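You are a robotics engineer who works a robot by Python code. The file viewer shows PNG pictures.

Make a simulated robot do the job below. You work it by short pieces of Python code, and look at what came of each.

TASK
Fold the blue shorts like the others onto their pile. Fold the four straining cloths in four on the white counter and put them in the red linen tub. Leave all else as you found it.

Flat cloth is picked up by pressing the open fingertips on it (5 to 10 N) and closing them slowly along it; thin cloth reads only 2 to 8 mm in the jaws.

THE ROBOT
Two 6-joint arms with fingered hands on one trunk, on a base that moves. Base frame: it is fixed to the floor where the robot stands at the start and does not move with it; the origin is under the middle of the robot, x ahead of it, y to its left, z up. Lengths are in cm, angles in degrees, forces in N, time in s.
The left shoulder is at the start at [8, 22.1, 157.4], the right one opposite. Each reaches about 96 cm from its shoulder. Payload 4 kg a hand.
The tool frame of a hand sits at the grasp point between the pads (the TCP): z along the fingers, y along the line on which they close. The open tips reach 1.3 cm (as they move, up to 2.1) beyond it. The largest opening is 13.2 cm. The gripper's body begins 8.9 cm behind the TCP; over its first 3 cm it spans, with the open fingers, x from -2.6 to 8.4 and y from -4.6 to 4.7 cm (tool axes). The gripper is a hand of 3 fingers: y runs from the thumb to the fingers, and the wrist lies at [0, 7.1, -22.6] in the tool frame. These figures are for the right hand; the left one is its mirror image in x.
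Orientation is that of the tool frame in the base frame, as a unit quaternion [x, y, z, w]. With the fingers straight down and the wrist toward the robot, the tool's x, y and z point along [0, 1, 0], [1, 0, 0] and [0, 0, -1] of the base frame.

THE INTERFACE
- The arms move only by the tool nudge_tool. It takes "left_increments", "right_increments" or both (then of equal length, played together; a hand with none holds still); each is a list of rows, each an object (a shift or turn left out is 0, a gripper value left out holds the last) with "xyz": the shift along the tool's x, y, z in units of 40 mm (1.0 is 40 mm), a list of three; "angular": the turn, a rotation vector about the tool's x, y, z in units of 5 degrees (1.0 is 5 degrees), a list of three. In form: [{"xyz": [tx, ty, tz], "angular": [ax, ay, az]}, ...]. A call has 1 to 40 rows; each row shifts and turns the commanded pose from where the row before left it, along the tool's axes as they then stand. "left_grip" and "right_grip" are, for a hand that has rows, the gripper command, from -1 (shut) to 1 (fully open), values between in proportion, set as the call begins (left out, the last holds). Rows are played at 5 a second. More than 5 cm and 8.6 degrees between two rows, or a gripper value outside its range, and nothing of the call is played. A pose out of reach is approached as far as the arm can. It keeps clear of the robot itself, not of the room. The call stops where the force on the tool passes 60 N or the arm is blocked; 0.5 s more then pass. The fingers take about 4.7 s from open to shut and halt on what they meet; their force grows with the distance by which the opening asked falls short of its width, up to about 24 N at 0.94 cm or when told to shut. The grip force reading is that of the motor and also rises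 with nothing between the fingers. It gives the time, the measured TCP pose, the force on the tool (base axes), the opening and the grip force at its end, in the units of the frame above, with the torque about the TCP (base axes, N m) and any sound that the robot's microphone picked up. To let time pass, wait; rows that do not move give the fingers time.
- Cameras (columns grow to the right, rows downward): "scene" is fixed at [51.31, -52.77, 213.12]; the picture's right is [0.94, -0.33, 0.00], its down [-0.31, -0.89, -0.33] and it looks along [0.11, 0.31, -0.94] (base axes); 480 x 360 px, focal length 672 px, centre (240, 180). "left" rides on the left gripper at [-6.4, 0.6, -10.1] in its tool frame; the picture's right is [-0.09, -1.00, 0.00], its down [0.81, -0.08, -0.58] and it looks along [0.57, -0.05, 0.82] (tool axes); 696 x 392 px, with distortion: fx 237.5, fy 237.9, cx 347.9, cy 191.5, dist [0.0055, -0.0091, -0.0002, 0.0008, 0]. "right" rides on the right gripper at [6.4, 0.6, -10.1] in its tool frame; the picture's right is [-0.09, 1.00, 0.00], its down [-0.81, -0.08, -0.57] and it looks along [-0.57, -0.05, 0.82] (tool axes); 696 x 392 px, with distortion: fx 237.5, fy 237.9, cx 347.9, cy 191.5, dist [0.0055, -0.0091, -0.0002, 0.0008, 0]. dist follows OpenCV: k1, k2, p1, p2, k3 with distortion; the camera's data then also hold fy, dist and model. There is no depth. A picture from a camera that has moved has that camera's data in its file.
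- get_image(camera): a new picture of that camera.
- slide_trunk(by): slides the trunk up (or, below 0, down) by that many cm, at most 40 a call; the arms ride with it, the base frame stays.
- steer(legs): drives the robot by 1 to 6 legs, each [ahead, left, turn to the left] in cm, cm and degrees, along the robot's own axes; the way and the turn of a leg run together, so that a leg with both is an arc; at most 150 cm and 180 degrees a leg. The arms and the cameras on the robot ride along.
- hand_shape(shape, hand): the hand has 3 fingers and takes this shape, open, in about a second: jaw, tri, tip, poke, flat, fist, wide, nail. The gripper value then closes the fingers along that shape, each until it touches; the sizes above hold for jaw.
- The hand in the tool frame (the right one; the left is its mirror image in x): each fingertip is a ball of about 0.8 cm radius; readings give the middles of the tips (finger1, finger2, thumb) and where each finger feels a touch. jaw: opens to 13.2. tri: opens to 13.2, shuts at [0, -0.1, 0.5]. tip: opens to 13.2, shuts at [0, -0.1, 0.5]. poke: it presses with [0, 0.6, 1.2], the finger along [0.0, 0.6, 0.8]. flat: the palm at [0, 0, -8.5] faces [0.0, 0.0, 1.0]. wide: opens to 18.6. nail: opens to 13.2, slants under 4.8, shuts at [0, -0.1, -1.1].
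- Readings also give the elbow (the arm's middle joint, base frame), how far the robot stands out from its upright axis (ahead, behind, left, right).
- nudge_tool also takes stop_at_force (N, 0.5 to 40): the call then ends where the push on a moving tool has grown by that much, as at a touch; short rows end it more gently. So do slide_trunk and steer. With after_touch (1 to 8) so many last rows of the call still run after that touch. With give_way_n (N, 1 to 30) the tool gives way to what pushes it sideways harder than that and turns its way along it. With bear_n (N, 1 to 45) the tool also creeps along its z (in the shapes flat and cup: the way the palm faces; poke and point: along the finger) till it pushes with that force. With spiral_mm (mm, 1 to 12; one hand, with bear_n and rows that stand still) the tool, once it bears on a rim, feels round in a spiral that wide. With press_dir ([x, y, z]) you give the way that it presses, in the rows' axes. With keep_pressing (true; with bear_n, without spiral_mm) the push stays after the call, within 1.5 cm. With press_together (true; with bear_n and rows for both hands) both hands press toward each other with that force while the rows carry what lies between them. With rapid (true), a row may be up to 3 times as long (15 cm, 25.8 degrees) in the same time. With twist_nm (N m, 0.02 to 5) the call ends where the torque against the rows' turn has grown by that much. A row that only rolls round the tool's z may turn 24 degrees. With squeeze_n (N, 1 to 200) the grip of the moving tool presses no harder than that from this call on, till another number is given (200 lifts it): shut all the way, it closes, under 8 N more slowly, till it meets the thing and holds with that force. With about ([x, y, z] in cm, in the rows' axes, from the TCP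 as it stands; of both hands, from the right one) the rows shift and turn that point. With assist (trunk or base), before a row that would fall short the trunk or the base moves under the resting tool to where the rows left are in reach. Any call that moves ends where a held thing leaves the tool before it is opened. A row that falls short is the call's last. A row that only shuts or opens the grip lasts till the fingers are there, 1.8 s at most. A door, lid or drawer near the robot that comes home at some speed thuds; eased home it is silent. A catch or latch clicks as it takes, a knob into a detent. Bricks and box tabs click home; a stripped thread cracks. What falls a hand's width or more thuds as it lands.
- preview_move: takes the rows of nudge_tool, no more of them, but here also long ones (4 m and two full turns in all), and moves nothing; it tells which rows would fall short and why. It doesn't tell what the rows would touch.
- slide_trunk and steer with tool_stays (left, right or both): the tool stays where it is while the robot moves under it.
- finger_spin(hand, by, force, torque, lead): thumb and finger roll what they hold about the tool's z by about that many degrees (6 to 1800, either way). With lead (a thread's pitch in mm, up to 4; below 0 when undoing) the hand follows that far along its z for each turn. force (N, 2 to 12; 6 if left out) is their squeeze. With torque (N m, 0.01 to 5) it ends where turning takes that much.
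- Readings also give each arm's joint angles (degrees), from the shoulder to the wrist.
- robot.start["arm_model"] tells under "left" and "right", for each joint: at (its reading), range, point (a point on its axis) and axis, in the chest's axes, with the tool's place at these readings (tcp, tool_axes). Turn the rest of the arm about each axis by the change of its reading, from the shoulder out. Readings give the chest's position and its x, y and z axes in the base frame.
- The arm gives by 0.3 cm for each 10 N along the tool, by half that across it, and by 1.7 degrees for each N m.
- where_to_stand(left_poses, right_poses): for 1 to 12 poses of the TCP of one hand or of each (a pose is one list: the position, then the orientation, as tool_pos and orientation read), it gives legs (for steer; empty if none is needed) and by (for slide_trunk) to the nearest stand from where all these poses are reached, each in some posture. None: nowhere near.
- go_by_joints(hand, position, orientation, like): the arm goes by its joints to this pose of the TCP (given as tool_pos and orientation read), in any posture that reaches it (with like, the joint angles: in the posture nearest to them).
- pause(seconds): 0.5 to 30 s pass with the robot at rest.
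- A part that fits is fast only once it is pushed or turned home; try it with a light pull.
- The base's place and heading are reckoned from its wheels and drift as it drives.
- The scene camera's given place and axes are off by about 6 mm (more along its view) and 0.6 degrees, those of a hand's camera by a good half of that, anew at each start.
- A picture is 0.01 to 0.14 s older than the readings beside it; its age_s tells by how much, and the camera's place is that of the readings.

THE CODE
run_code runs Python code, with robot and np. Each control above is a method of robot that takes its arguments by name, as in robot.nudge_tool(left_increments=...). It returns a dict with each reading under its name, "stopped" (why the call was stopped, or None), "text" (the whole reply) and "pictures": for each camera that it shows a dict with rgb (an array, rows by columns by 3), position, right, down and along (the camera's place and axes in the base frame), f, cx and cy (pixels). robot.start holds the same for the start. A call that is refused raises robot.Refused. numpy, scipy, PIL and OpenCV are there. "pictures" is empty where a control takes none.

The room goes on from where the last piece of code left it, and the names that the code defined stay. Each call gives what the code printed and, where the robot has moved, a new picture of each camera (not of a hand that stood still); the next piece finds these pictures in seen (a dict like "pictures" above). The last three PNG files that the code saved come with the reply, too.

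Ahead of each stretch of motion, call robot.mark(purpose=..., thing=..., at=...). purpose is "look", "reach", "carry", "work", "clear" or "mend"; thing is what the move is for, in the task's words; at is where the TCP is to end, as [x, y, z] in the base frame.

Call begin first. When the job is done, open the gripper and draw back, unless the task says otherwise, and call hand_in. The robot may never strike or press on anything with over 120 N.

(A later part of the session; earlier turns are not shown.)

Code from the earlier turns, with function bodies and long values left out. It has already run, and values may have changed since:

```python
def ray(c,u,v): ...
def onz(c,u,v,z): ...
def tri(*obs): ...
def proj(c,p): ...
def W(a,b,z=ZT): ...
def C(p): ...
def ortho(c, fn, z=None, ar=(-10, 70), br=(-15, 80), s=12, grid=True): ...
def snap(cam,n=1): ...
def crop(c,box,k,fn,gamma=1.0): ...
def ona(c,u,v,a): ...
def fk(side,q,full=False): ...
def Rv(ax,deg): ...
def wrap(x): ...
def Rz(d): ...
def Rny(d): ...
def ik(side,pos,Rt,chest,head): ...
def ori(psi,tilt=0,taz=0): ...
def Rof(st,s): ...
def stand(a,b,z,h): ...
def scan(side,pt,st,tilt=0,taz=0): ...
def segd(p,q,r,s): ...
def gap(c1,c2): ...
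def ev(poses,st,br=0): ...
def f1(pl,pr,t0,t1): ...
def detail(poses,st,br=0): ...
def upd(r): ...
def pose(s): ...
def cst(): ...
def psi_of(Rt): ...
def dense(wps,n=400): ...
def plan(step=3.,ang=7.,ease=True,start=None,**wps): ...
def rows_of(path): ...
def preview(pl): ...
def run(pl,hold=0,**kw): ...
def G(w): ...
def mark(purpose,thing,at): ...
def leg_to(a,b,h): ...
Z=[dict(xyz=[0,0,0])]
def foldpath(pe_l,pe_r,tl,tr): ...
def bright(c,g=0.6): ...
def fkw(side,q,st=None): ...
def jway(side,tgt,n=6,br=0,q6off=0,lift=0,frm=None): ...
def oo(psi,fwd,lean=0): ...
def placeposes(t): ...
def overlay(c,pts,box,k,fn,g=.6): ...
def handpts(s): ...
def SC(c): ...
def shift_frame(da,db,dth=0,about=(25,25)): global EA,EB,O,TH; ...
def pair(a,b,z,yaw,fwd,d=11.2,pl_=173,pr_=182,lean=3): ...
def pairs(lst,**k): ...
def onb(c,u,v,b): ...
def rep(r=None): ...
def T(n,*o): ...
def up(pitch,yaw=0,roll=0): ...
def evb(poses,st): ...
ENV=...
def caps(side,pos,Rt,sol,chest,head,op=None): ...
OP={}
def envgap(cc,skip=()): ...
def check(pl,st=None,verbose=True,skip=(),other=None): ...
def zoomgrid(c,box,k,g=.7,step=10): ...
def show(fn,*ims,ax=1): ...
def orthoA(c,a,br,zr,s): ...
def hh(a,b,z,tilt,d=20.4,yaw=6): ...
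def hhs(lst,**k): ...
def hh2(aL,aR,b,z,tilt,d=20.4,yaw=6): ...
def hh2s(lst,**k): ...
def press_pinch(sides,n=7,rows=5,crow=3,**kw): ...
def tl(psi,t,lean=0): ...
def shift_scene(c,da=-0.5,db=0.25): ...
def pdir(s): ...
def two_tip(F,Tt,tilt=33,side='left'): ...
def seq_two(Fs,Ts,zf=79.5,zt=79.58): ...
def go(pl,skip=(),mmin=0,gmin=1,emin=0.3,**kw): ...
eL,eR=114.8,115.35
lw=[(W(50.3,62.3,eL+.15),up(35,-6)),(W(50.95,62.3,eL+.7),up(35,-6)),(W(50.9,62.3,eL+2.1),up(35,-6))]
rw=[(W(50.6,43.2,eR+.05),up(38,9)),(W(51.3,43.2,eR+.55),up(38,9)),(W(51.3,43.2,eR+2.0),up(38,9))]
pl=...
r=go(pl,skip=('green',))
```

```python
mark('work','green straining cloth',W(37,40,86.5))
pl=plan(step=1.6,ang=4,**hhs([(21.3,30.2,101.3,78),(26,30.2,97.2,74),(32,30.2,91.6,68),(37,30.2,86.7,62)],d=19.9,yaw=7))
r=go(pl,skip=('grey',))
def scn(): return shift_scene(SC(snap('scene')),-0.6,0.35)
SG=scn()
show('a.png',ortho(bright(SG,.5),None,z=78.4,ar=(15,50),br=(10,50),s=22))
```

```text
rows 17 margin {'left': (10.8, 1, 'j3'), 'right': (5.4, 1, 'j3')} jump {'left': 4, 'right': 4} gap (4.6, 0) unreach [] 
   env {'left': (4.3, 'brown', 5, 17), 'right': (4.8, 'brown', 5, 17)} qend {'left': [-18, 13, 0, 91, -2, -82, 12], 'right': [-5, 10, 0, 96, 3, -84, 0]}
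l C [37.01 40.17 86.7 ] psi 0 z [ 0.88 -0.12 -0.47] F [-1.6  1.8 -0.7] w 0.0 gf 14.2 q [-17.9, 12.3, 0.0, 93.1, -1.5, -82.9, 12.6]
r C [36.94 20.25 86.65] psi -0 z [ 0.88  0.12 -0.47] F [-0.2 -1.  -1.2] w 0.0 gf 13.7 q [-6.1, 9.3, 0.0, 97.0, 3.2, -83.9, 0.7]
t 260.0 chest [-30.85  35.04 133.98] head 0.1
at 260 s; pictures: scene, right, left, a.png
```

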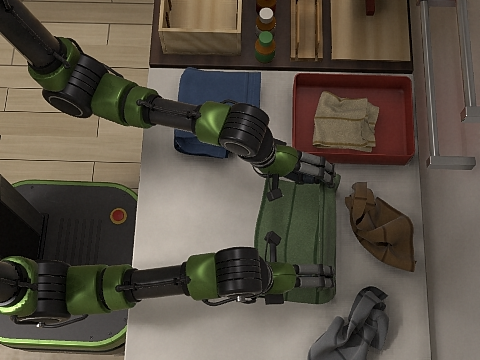

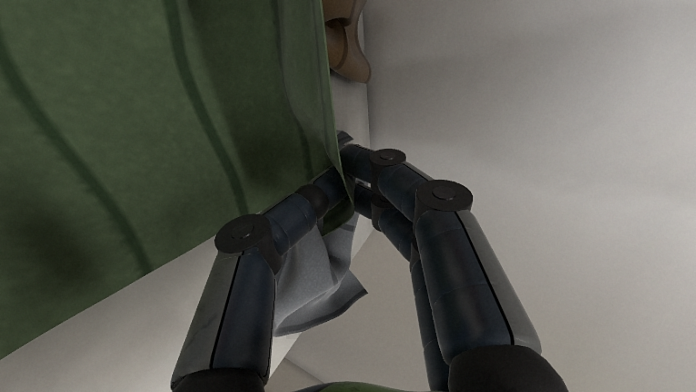

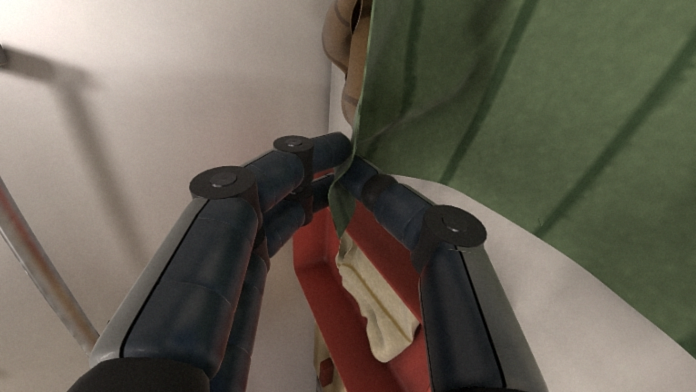

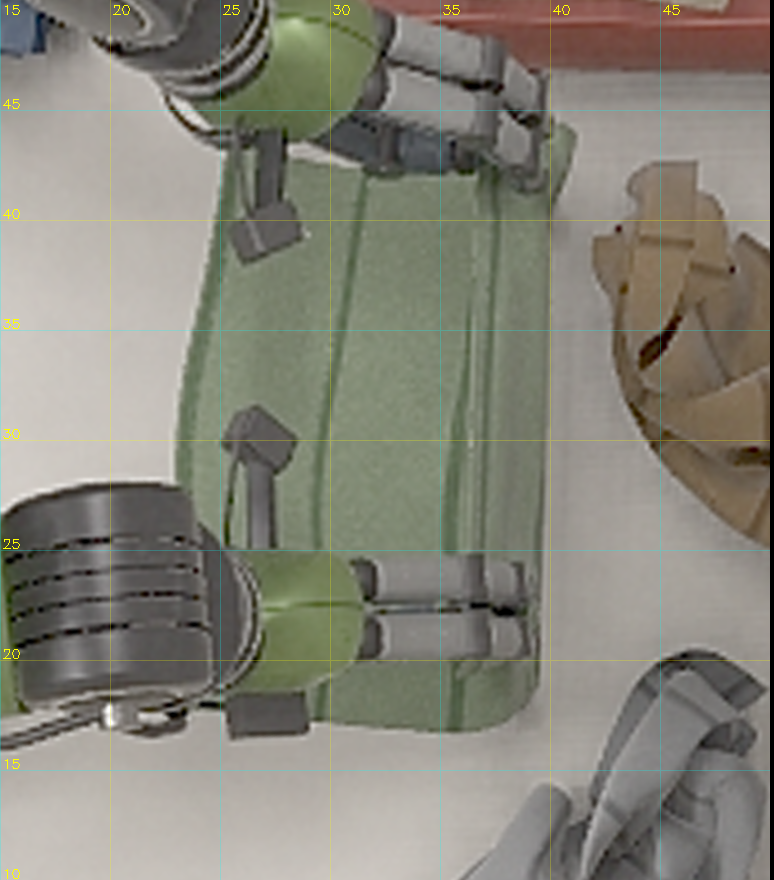

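```python
mark('work','green straining cloth',W(26.9,40,80.7))
pl=plan(step=1.3,ang=3,**hh2s([(34,33.4,30.1,86.2,58),(29.7,28.4,30.1,83.8,52),(26.9,25.1,30.1,80.7,48)],d=19.9,yaw=7))
r=go(pl,skip=('grey',))
SH=scn();LH=snap('left');RH=snap('right')
show('a.png',ortho(bright(SH,.5),None,z=78.5,ar=(18,42),br=(12,48),s=22))
```

```text
rows 12 margin {'left': (21.1, 10, 'j5'), 'right': (19.5, 11, 'j5')} jump {'left': 2, 'right': 2} gap (4.9, 6) unreach [] 
   env {'left': (0.7, 'table', 9, 12), 'right': (0.7, 'table', 9, 12)} qend {'left': [-21, 5, 0, 98, 2, -94, 16], 'right': [-6, -2, 0, 106, 5, -95, 2]}
l C [26.94 40.14 80.68] psi -0 z [ 0.74 -0.12 -0.66] F [-1.4  0.7 -0.4] w 0.0 gf 14.0 q [-20.3, 3.9, 0.0, 99.3, 2.2, -93.8, 15.7]
r C [25.04 20.25 80.76] psi -0 z [ 0.74  0.11 -0.66] F [ 0.3  0.3 -0.7] w 0.0 gf 13.9 q [-7.5, -2.1, 0.0, 106.3, 4.2, -95.7, 3.6]
t 263.1 chest [-30.95  35.04 133.98] head 0.1
at 264 s; pictures: scene, right, left, a.png
```

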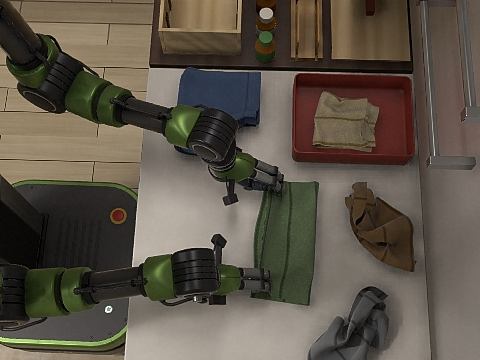

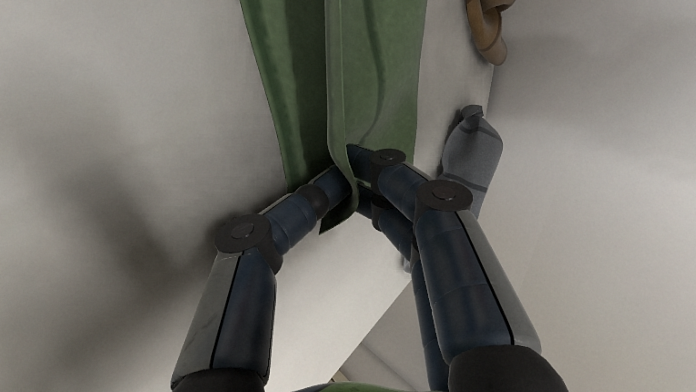

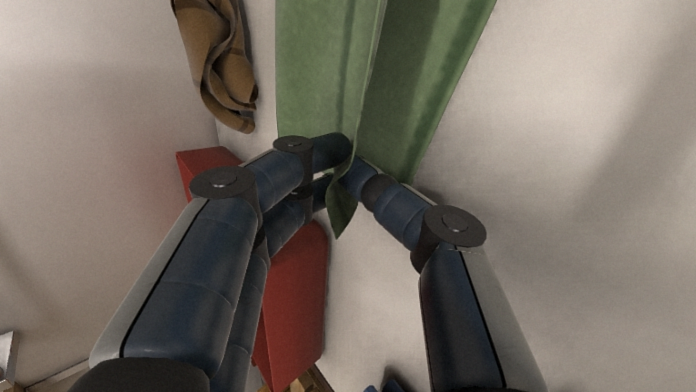

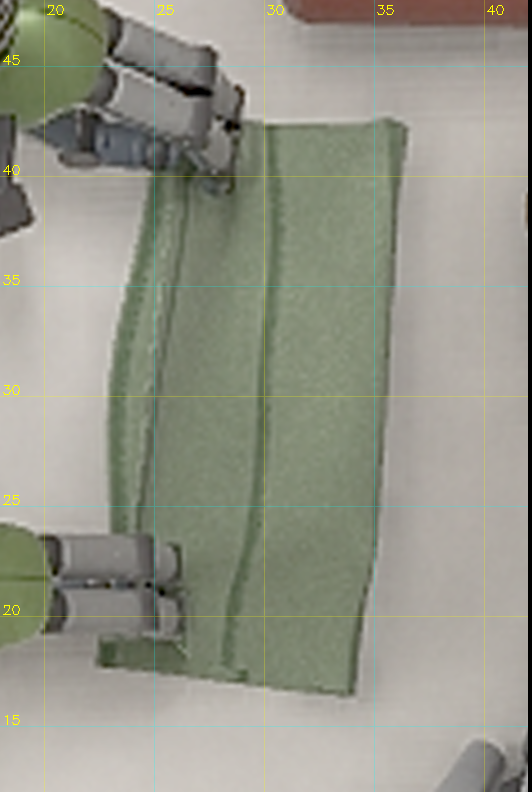

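```python
mark('clear','green straining cloth',W(22,40,84))
OP.update(left=2,right=2)
pl=plan(step=1.0,ang=3,**hh2s([(26.6,24.8,30.1,81.1,48),(24,22.2,30.1,81.5,47),(22,20.3,30.1,84,46)],d=19.9,yaw=7))
rr={s:rows_of(p) for s,p in pl.items()}
r=upd(robot.nudge_tool(left_increments=Z*1+rr['left'],right_increments=Z*1+rr['right'],left_grip=G(2),right_grip=G(2)));rep(r)
SI=scn()
show('a.png',ortho(bright(SI,.5),None,z=78.5,ar=(18,42),br=(12,48),s=22))
OP.update(left=3,right=3)
lw=jway('left',(W(24,58,92),ori(100,25,0)),n=4,lift=3)
rw=[(W(23,22,86.5),ori(-18,46,0)),(W(27,28,88),ori(-47,31,0)),(W(29.5,36,87),ori(-75,11,0)),(W(30.3,40.6,83.5),ori(-91))]
mark('reach','green straining cloth',W(30.3,40.6,79.6))
r=go(plan(step=2.5,ang=7,left=lw,right=rw),left_grip=G(3),right_grip=G(3))
```

```text
l C [21.97 40.   83.99] psi -0 z [ 0.71 -0.12 -0.69] F [-1.5  1.4 -0.6] w 2.11 gf 0.1 q [-22.9, -0.6, 0.0, 110.9, 2.6, -103.2, 18.9]
r C [20.36 20.13 84.01] psi -0 z [ 0.72  0.13 -0.69] F [-0.1 -0.3 -1.5] w 2.07 gf 0.1 q [-7.8, -7.1, 0.0, 117.5, 4.9, -103.8, 4.2]
t 266.8 chest [-31.    35.04 133.98] head 0.1
rows 19 margin {'left': (9.9, 7, 'j5'), 'right': (7.1, 7, 'j5')} jump {'left': 5, 'right': 7} gap (5.0, 0) unreach [] 
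   env {'left': (2.3, 'pile', 9, 4), 'right': (2.4, 'tubN', 9, 19)} qend {'left': [12, 4, 0, 118, 45, -96, 95], 'right': [-21, 32, 0, 68, 37, -83, 113]}
l C [24.01 58.11 91.99] psi 99 z [ 0.43 -0.   -0.91] F [-0.5  0.6 -0.5] w 3.04 gf 0.1 q [12.5, 3.6, 0.0, 118.9, 45.7, -96.3, 94.7]
r C [30.27 40.67 83.36] psi -91 z [-0.01 -0.   -1.  ] F [ 0.2 -0.6  0.8] w 3.0 gf 0.1 q [-21.4, 31.5, 0.0, 68.4, 36.6, -84.1, 113.4]
t 271.6 chest [-30.86  35.16 133.98] head 0.1
at 272 s; pictures: scene, right, left, a.png
```

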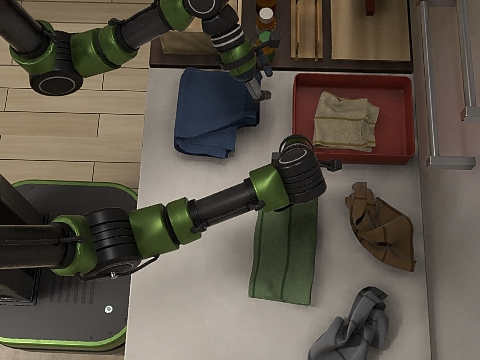

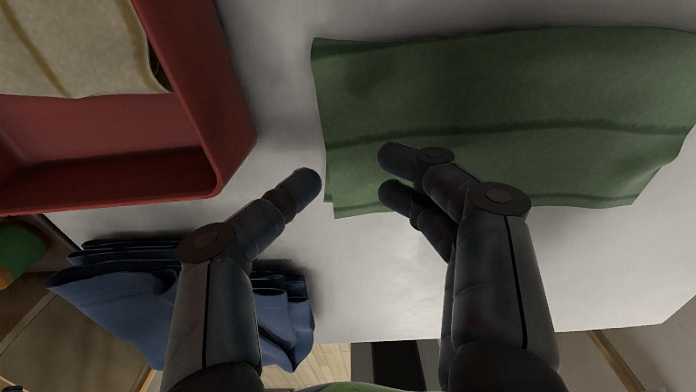

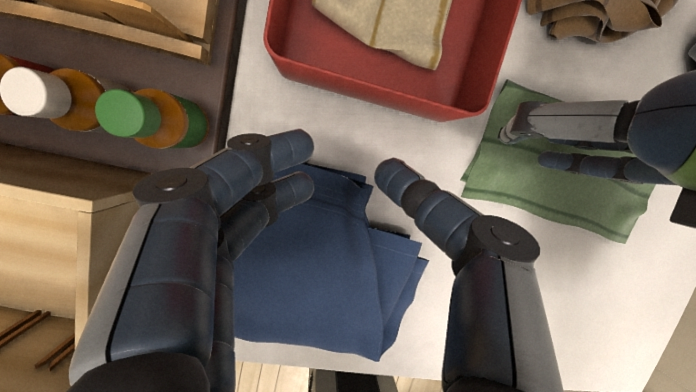

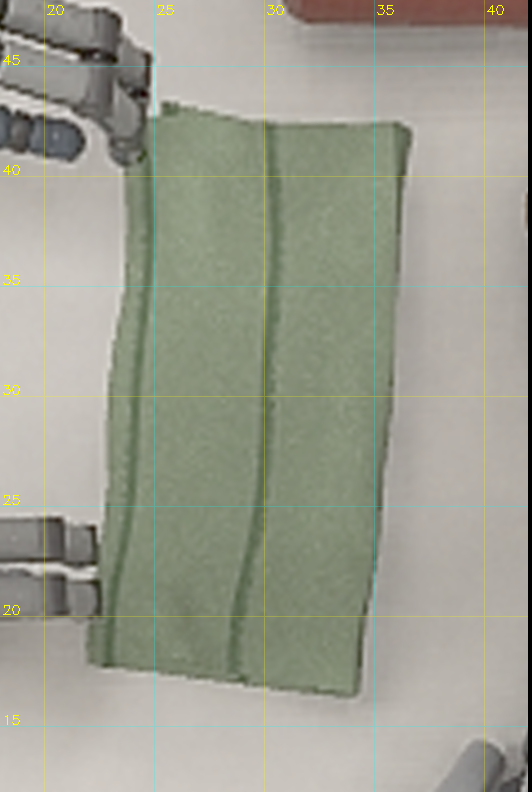

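```python
RJ=seen['right']
c1,c2=C(onz(RJ,313,40,78.6)),C(onz(RJ,334,217,78.5));c3=C(onz(RJ,323,140,78.5));print(c1,c2,c3)
ga,gb=(c1[0]+c2[0])/2+.2,c3[1]-1.9
r=go(plan(step=1.5,right=[(W(ga,gb,80.2),ori(-90))]),emin=0,stop_at_force=6)
mark('work','green straining cloth',W(ga,gb,79.5))
r=press_pinch(['right'],n=7,rows=4,crow=3,squeeze_n=14)
OP.update(right=0)
r=go(plan(step=1.6,ang=4,right=[(W(ga,gb-1,84),ori(-91,5,90)),(W(ga-.2,36.5,87.3),ori(-92,14,90)),(W(ga-.6,31,88.8),ori(-93,24,90))]),skip=('table',))
LK=snap('left');show('a.png',zoomgrid(LK,(470,40,696,290),4,.6))
```

```text
[36.27 41.92 78.6 ] [23.86 42.55 78.5 ] [30.67 42.34 78.5 ]
rows 4 margin {'right': (32.0, 1, 'j5')} jump {'right': 2} gap (8.8, 0) unreach [] 
   env {'right': (0.7, 'table', 9, 4)} qend {'right': [-20, 31, 0, 63, 38, -80, 108]}
l C [24.01 58.07 92.  ] psi 99 z [ 0.43 -0.   -0.91] F [-0.5  0.6 -0.5] w 3.04 gf 0.1 q [12.5, 3.6, 0.0, 118.9, 45.7, -96.3, 94.7]
r C [30.3  40.42 80.2 ] psi -90 z [ 0.  0. -1.] F [-0.5  0.5  0.2] w 3.0 gf 0.0 q [-21.0, 31.0, 0.0, 63.9, 37.6, -80.2, 109.3]
t 273.4 chest [-30.86  35.16 133.98] head 0.1
l C [23.96 58.03 92.05] psi 99 z [ 0.43 -0.   -0.91] F [-0.7  0.6 -0.3] w 3.04 gf 0.0 q [12.4, 3.6, 0.0, 118.9, 45.6, -96.2, 94.7]
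r C [30.28 40.36 79.48] psi -90 z [ 0.  0. -1.] F [-0.8 -1.3  6.8] w 3.04 gf 0.1 q [-21.0, 31.2, 0.0, 62.3, 37.6, -79.2, 108.5]
t 274.5 chest [-30.96  35.14 134.  ] head 0.1
l C [23.99 58.05 92.04] psi 99 z [ 0.43 -0.   -0.91] F [-0.8  0.5 -0.4] w 3.04 gf 0.0 q [12.4, 3.7, 0.0, 118.9, 45.6, -96.3, 94.7]
r C [30.36 40.43 79.5 ] psi -90 z [ 0.  0. -1.] F [ 0.7 -0.5  7.2] w 0.0 gf 13.8 q [-21.0, 31.1, 0.0, 62.4, 37.7, -79.1, 108.4]
t 277.3 chest [-30.92  35.16 133.99] head 0.1
{'right': [[1.2, 0.8, 0.49], [-1.26, 0.68, 0.51], [-0.07, -0.69, 0.43]]}
rows 11 margin {'right': (22.5, 11, 'j5')} jump {'right': 4} gap (9.5, 0) unreach [] 
   env {'right': (1.5, 'tubR', 8, 1)} qend {'right': [-2, 24, 0, 81, 64, -92, 107]}
l C [24.01 58.02 92.02] psi 99 z [ 0.43 -0.   -0.91] F [-1.   0.5 -0.2] w 3.04 gf 0.1 q [12.4, 3.7, 0.0, 118.9, 45.6, -96.3, 94.7]
r C [29.63 30.95 88.44] psi -93 z [ 0.    0.4  -0.92] F [ 0.6  0.2 -0.6] w 0.0 gf 14.5 q [-2.8, 23.3, 0.0, 82.0, 63.4, -92.5, 107.0]
t 280.1 chest [-30.87  35.11 133.98] head 0.1
at 280 s; pictures: scene, right, a.png
```

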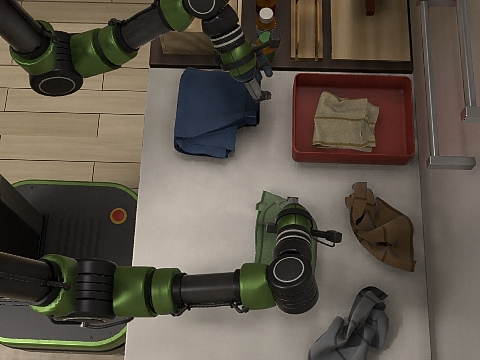

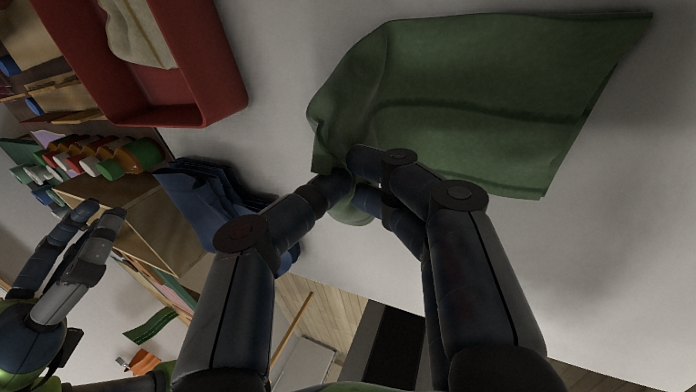

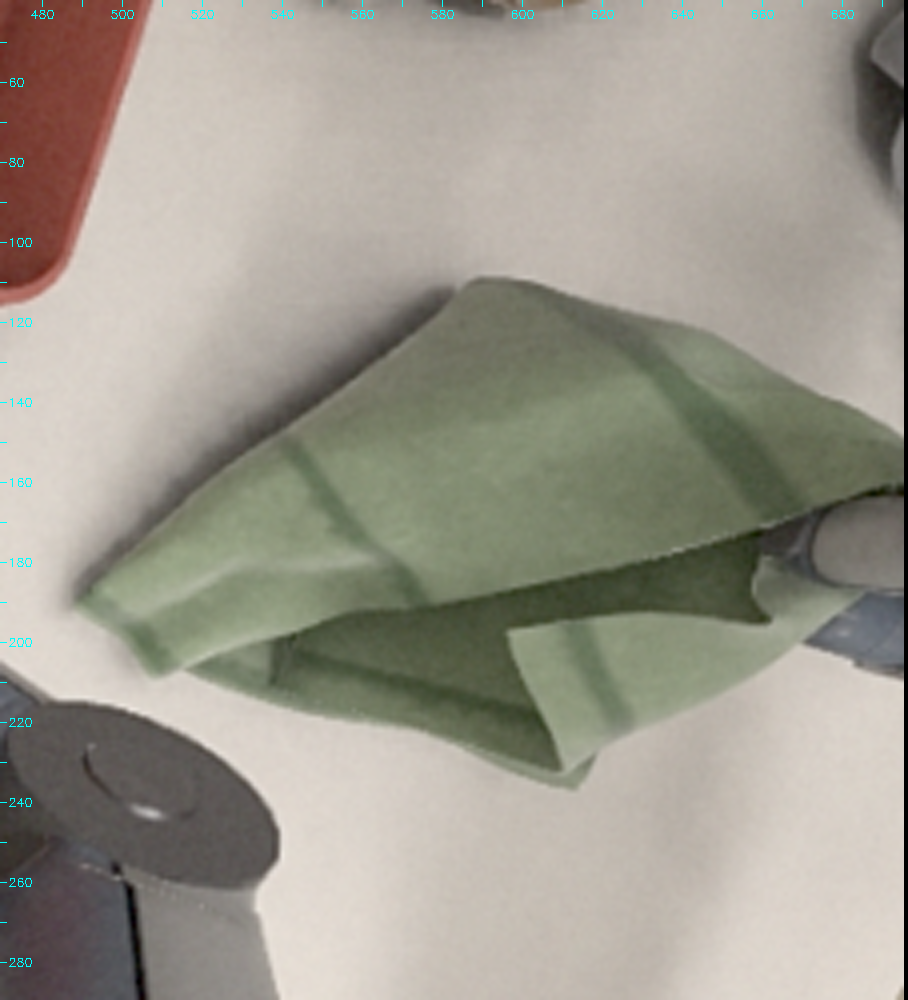

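```python
mark('mend','green straining cloth',W(ga,gb+.6,80))
r=go(plan(step=1.6,ang=4,right=[(W(ga-.2,36.5,87),ori(-92,14,90)),(W(ga,gb-.3,83.5),ori(-91,5,90)),(W(ga,gb+.5,80.1),ori(-90))]),skip=('table',))
LK=snap('left');RK=snap('right');show('a.png',zoomgrid(LK,(440,40,680,270),3,.6),zoomgrid(RK,(230,20,520,280),3,.45))
```

```text
rows 11 margin {'right': (23.2, 1, 'j5')} jump {'right': 3} gap (8.9, 11) unreach [] 
   env {'right': (0.9, 'tubR', 8, 11)} qend {'right': [-21, 32, 0, 62, 38, -79, 109]}
l C [24.02 58.07 92.  ] psi 99 z [ 0.43 -0.   -0.91] F [-1.   0.4 -0.2] w 3.04 gf 0.1 q [12.4, 3.6, 0.0, 119.0, 45.6, -96.3, 94.7]
r C [30.24 40.99 80.12] psi -90 z [-0.01  0.01 -1.  ] F [ 0.1 -0.4  0.6] w 0.0 gf 14.7 q [-21.4, 31.6, 0.0, 62.7, 37.9, -80.0, 109.1]
t 283.5 chest [-30.85  35.17 133.98] head 0.1
at 283 s; pictures: scene, right, a.png
```

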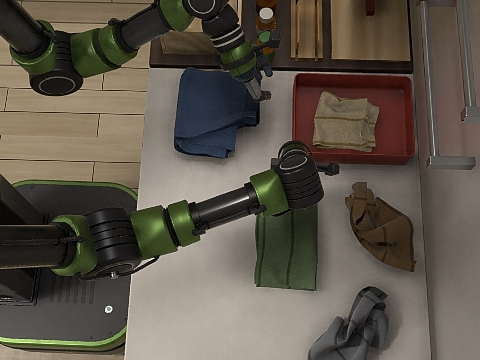

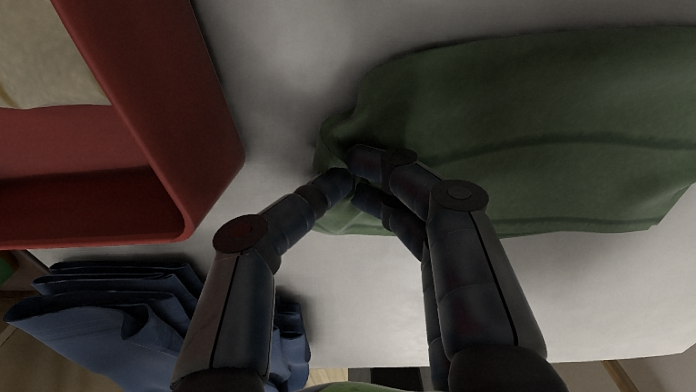

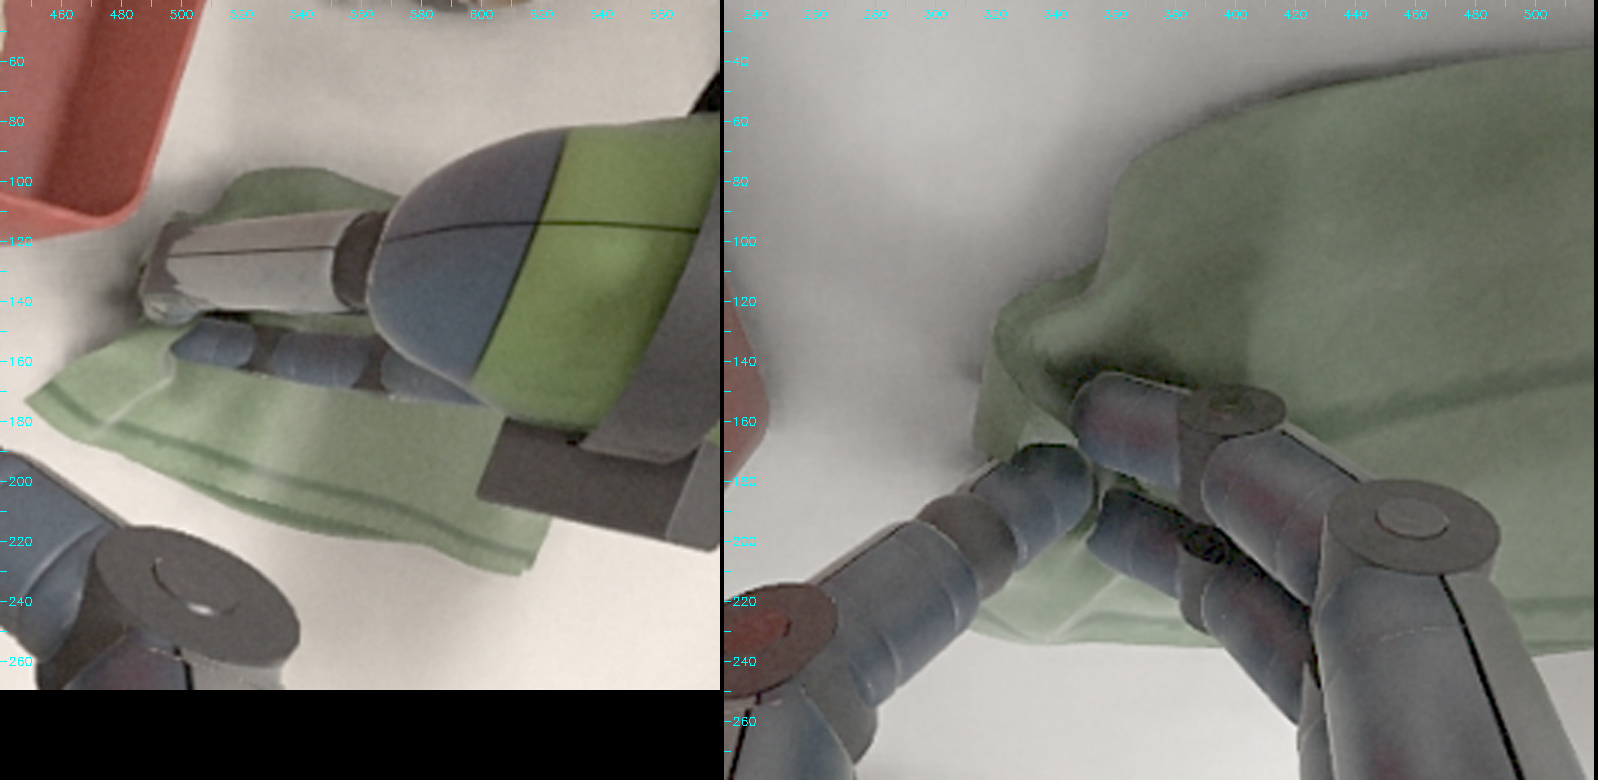

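```python
OP.update(right=3)
pl=plan(step=.7,right=[(W(ga,40.7,81),ori(-90)),(W(ga,40,85),ori(-90))])
r=go(pl,skip=('table',),right_grip=G(4.2))
LK=snap('left');RK=snap('right');show('a.png',zoomgrid(LK,(440,40,680,270),3,.6),ortho(bright(RK,.45),None,z=78.6,ar=(20,42),br=(16,48),s=24))
```

```text
rows 9 margin {'right': (28.4, 9, 'j5')} jump {'right': 1} gap (8.9, 0) unreach [] 
   env {'right': (0.4, 'tubR', 8, 1)} qend {'right': [-20, 31, 0, 71, 37, -87, 113]}
l C [24.01 58.05 92.01] psi 99 z [ 0.43 -0.   -0.91] F [-1.2  0.5 -0.2] w 3.04 gf 0.1 q [12.4, 3.6, 0.0, 119.0, 45.6, -96.3, 94.7]
r C [30.25 40.01 85.01] psi -90 z [ 0.  0. -1.] F [ 0.2 -0.3  0.2] w 4.25 gf 0.0 q [-20.7, 31.1, 0.0, 71.8, 37.0, -86.9, 113.9]
t 285.6 chest [-30.86  35.16 133.98] head 0.1
at 286 s; pictures: scene, right, a.png
```

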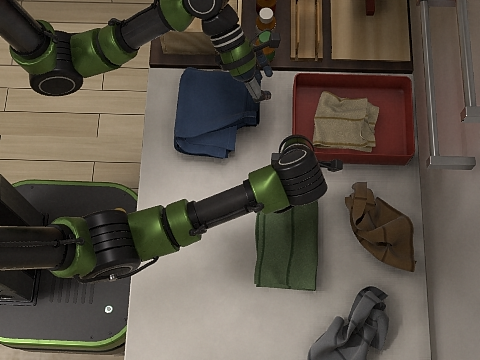

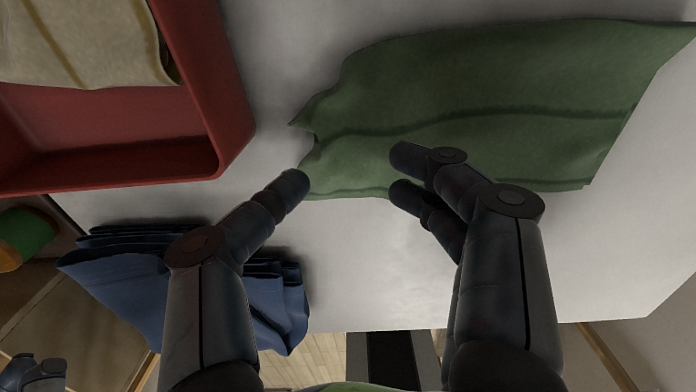

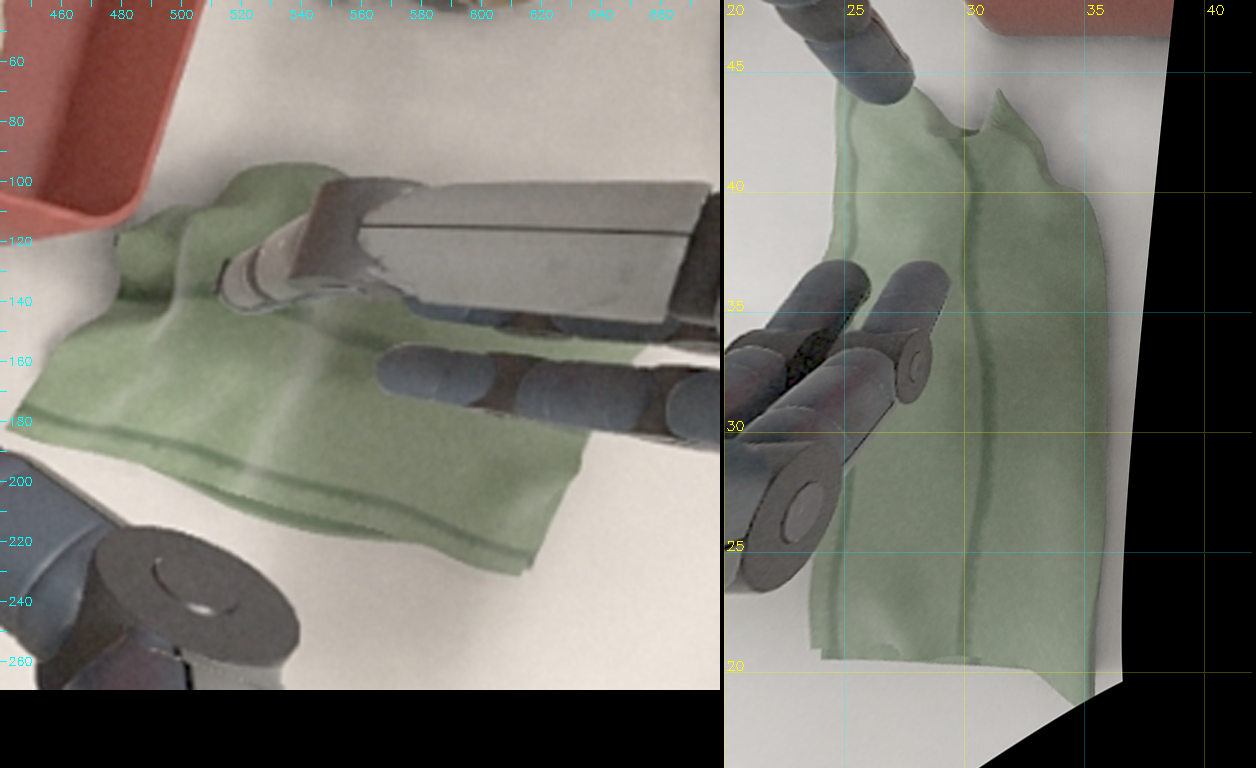

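```python
import inspect
c=scn(); l=snap('left'); r=snap('right')
from PIL import Image
Image.fromarray(c['rgb']).resize((1440,1080),Image.LANCZOS).save('s.png')
Image.fromarray(l['rgb']).resize((1392,784),Image.LANCZOS).save('l.png')
Image.fromarray(r['rgb']).resize((1392,784),Image.LANCZOS).save('r.png')
```

```text
at 286 s; pictures: s.png, l.png, r.png
```

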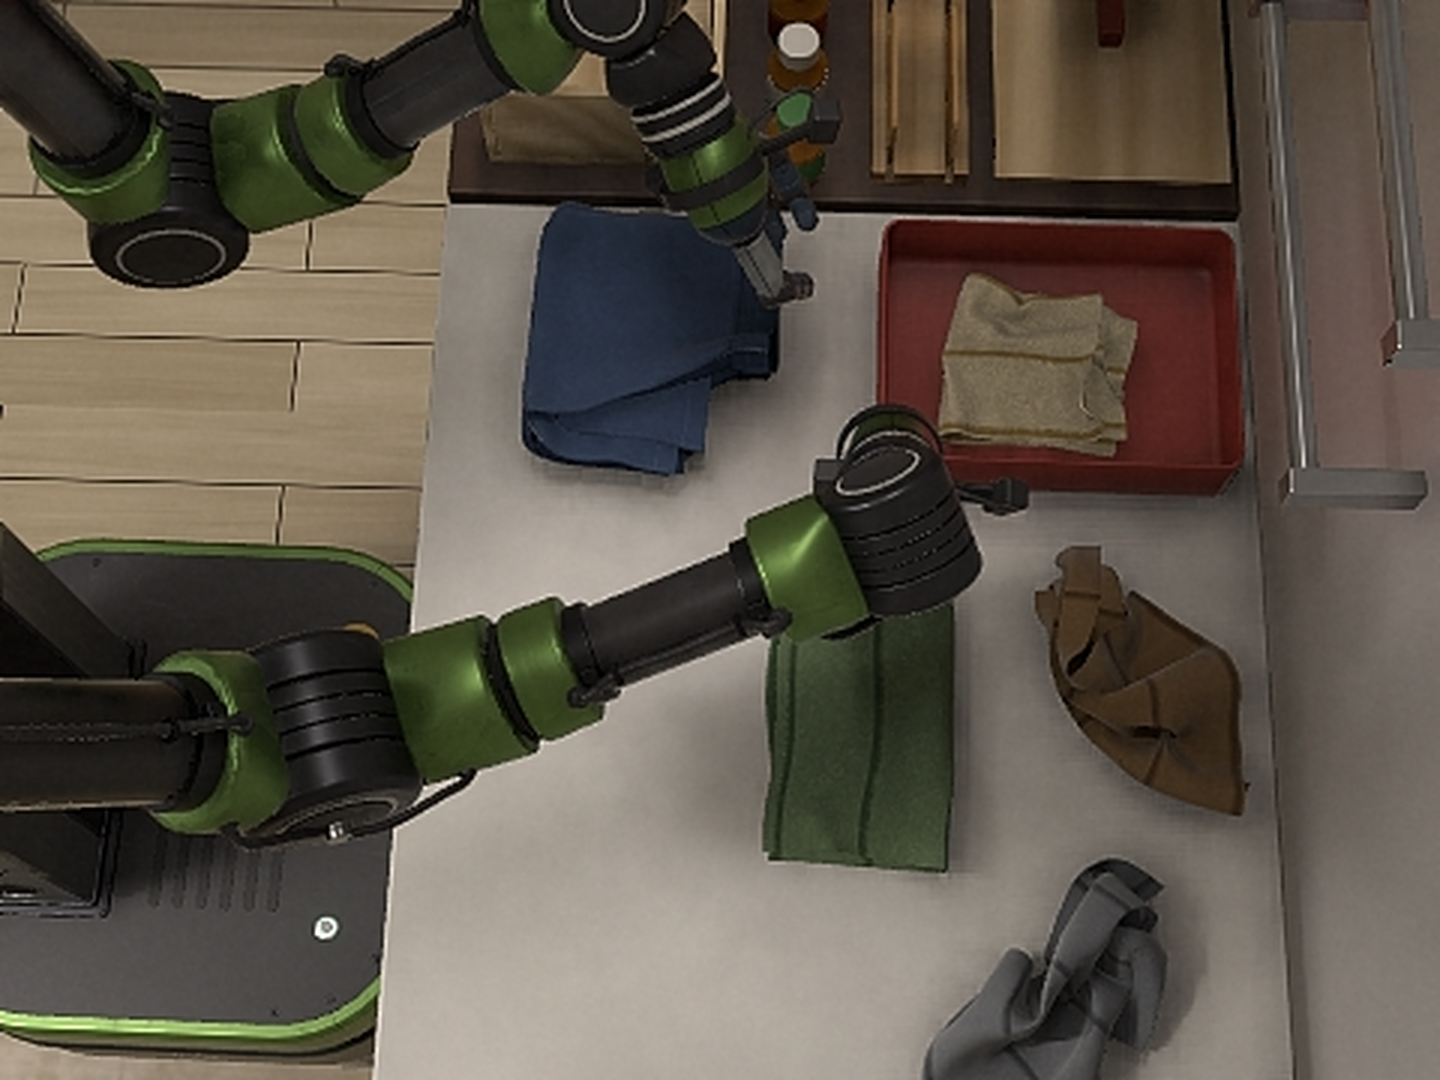

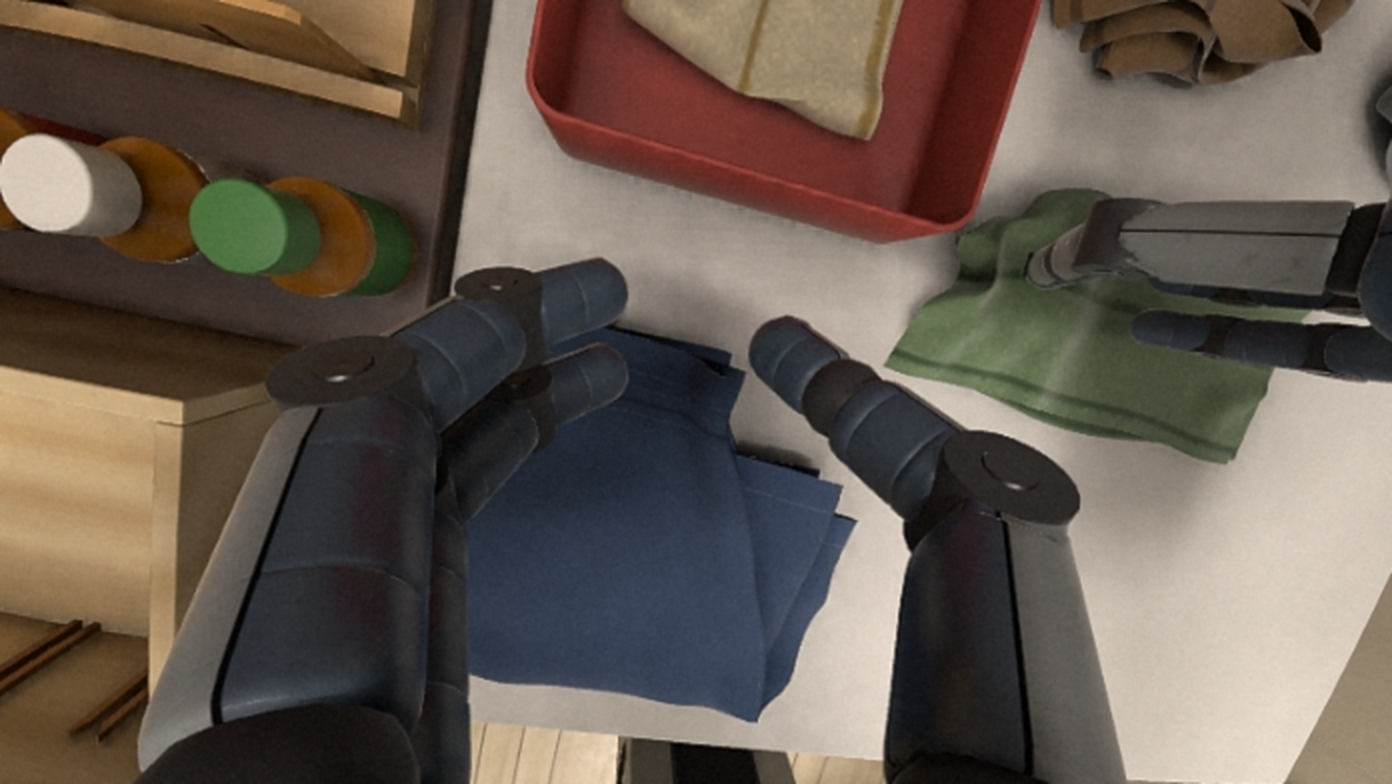

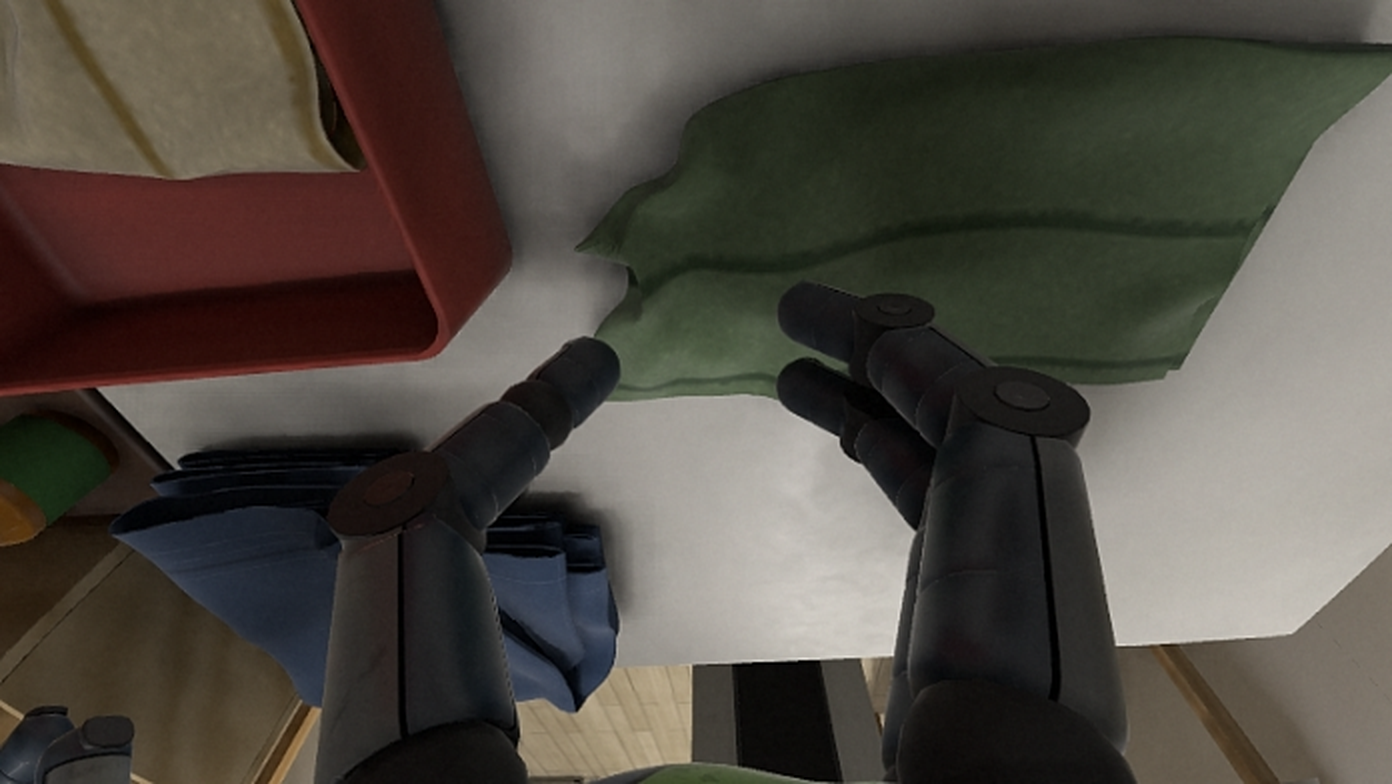

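```python
l=snap('left',4); r=snap('right',4)
def cr(c,box,k,g=0.6):
    im=c['rgb'][box[1]:box[3],box[0]:box[2]].astype(float)/255
    im=(np.clip(im,0,1)**g*255).astype(np.uint8)
    return Image.fromarray(im).resize(((box[2]-box[0])*k,(box[3]-box[1])*k),Image.BICUBIC)
cr(l,(430,80,650,240),6).save('l.png')
cr(r,(250,20,470,215),6).save('r.png')
ortho(r,'o.png',z=78.8,ar=(18,42),br=(15,52),s=32)
print(ENV); print(OP)
```

```text
{'table': (-1, 58, 0, 68.5, 60, 78.2), 'pile': (6, 25, 46, 66.5, 78, 83.8), 'tubN': (30.8, 31.4, 47, 66, 78, 83.7), 'tubF': (55.8, 56.5, 47, 66, 78, 83.7), 'tubR': (30.8, 56.5, 47, 47.6, 78, 83.7), 'tubL': (30.8, 56.5, 65.5, 66.1, 78, 83.7), 'side': (-1, 58, 68.5, 160, 60, 78.2), 'crate': (1, 21, 72, 100, 78, 88.2), 'bottles': (22.5, 27.5, 69.5, 100, 78, 88), 'stuff': (30, 58, 71, 100, 78, 92), 'wall': (58, 80, -100, 200, 0, 250), 'rail1': (52.1, 58, 35, 70, 105.5, 108.7), 'rail2': (52.1, 58, 35, 70, 123.5, 128), 'brown': (42, 56, 23, 42, 78, 84), 'grey': (34, 51, -3, 20, 78, 85)}
{'left': 3, 'right': 3}
at 286 s; pictures: l.png, r.png, o.png
```

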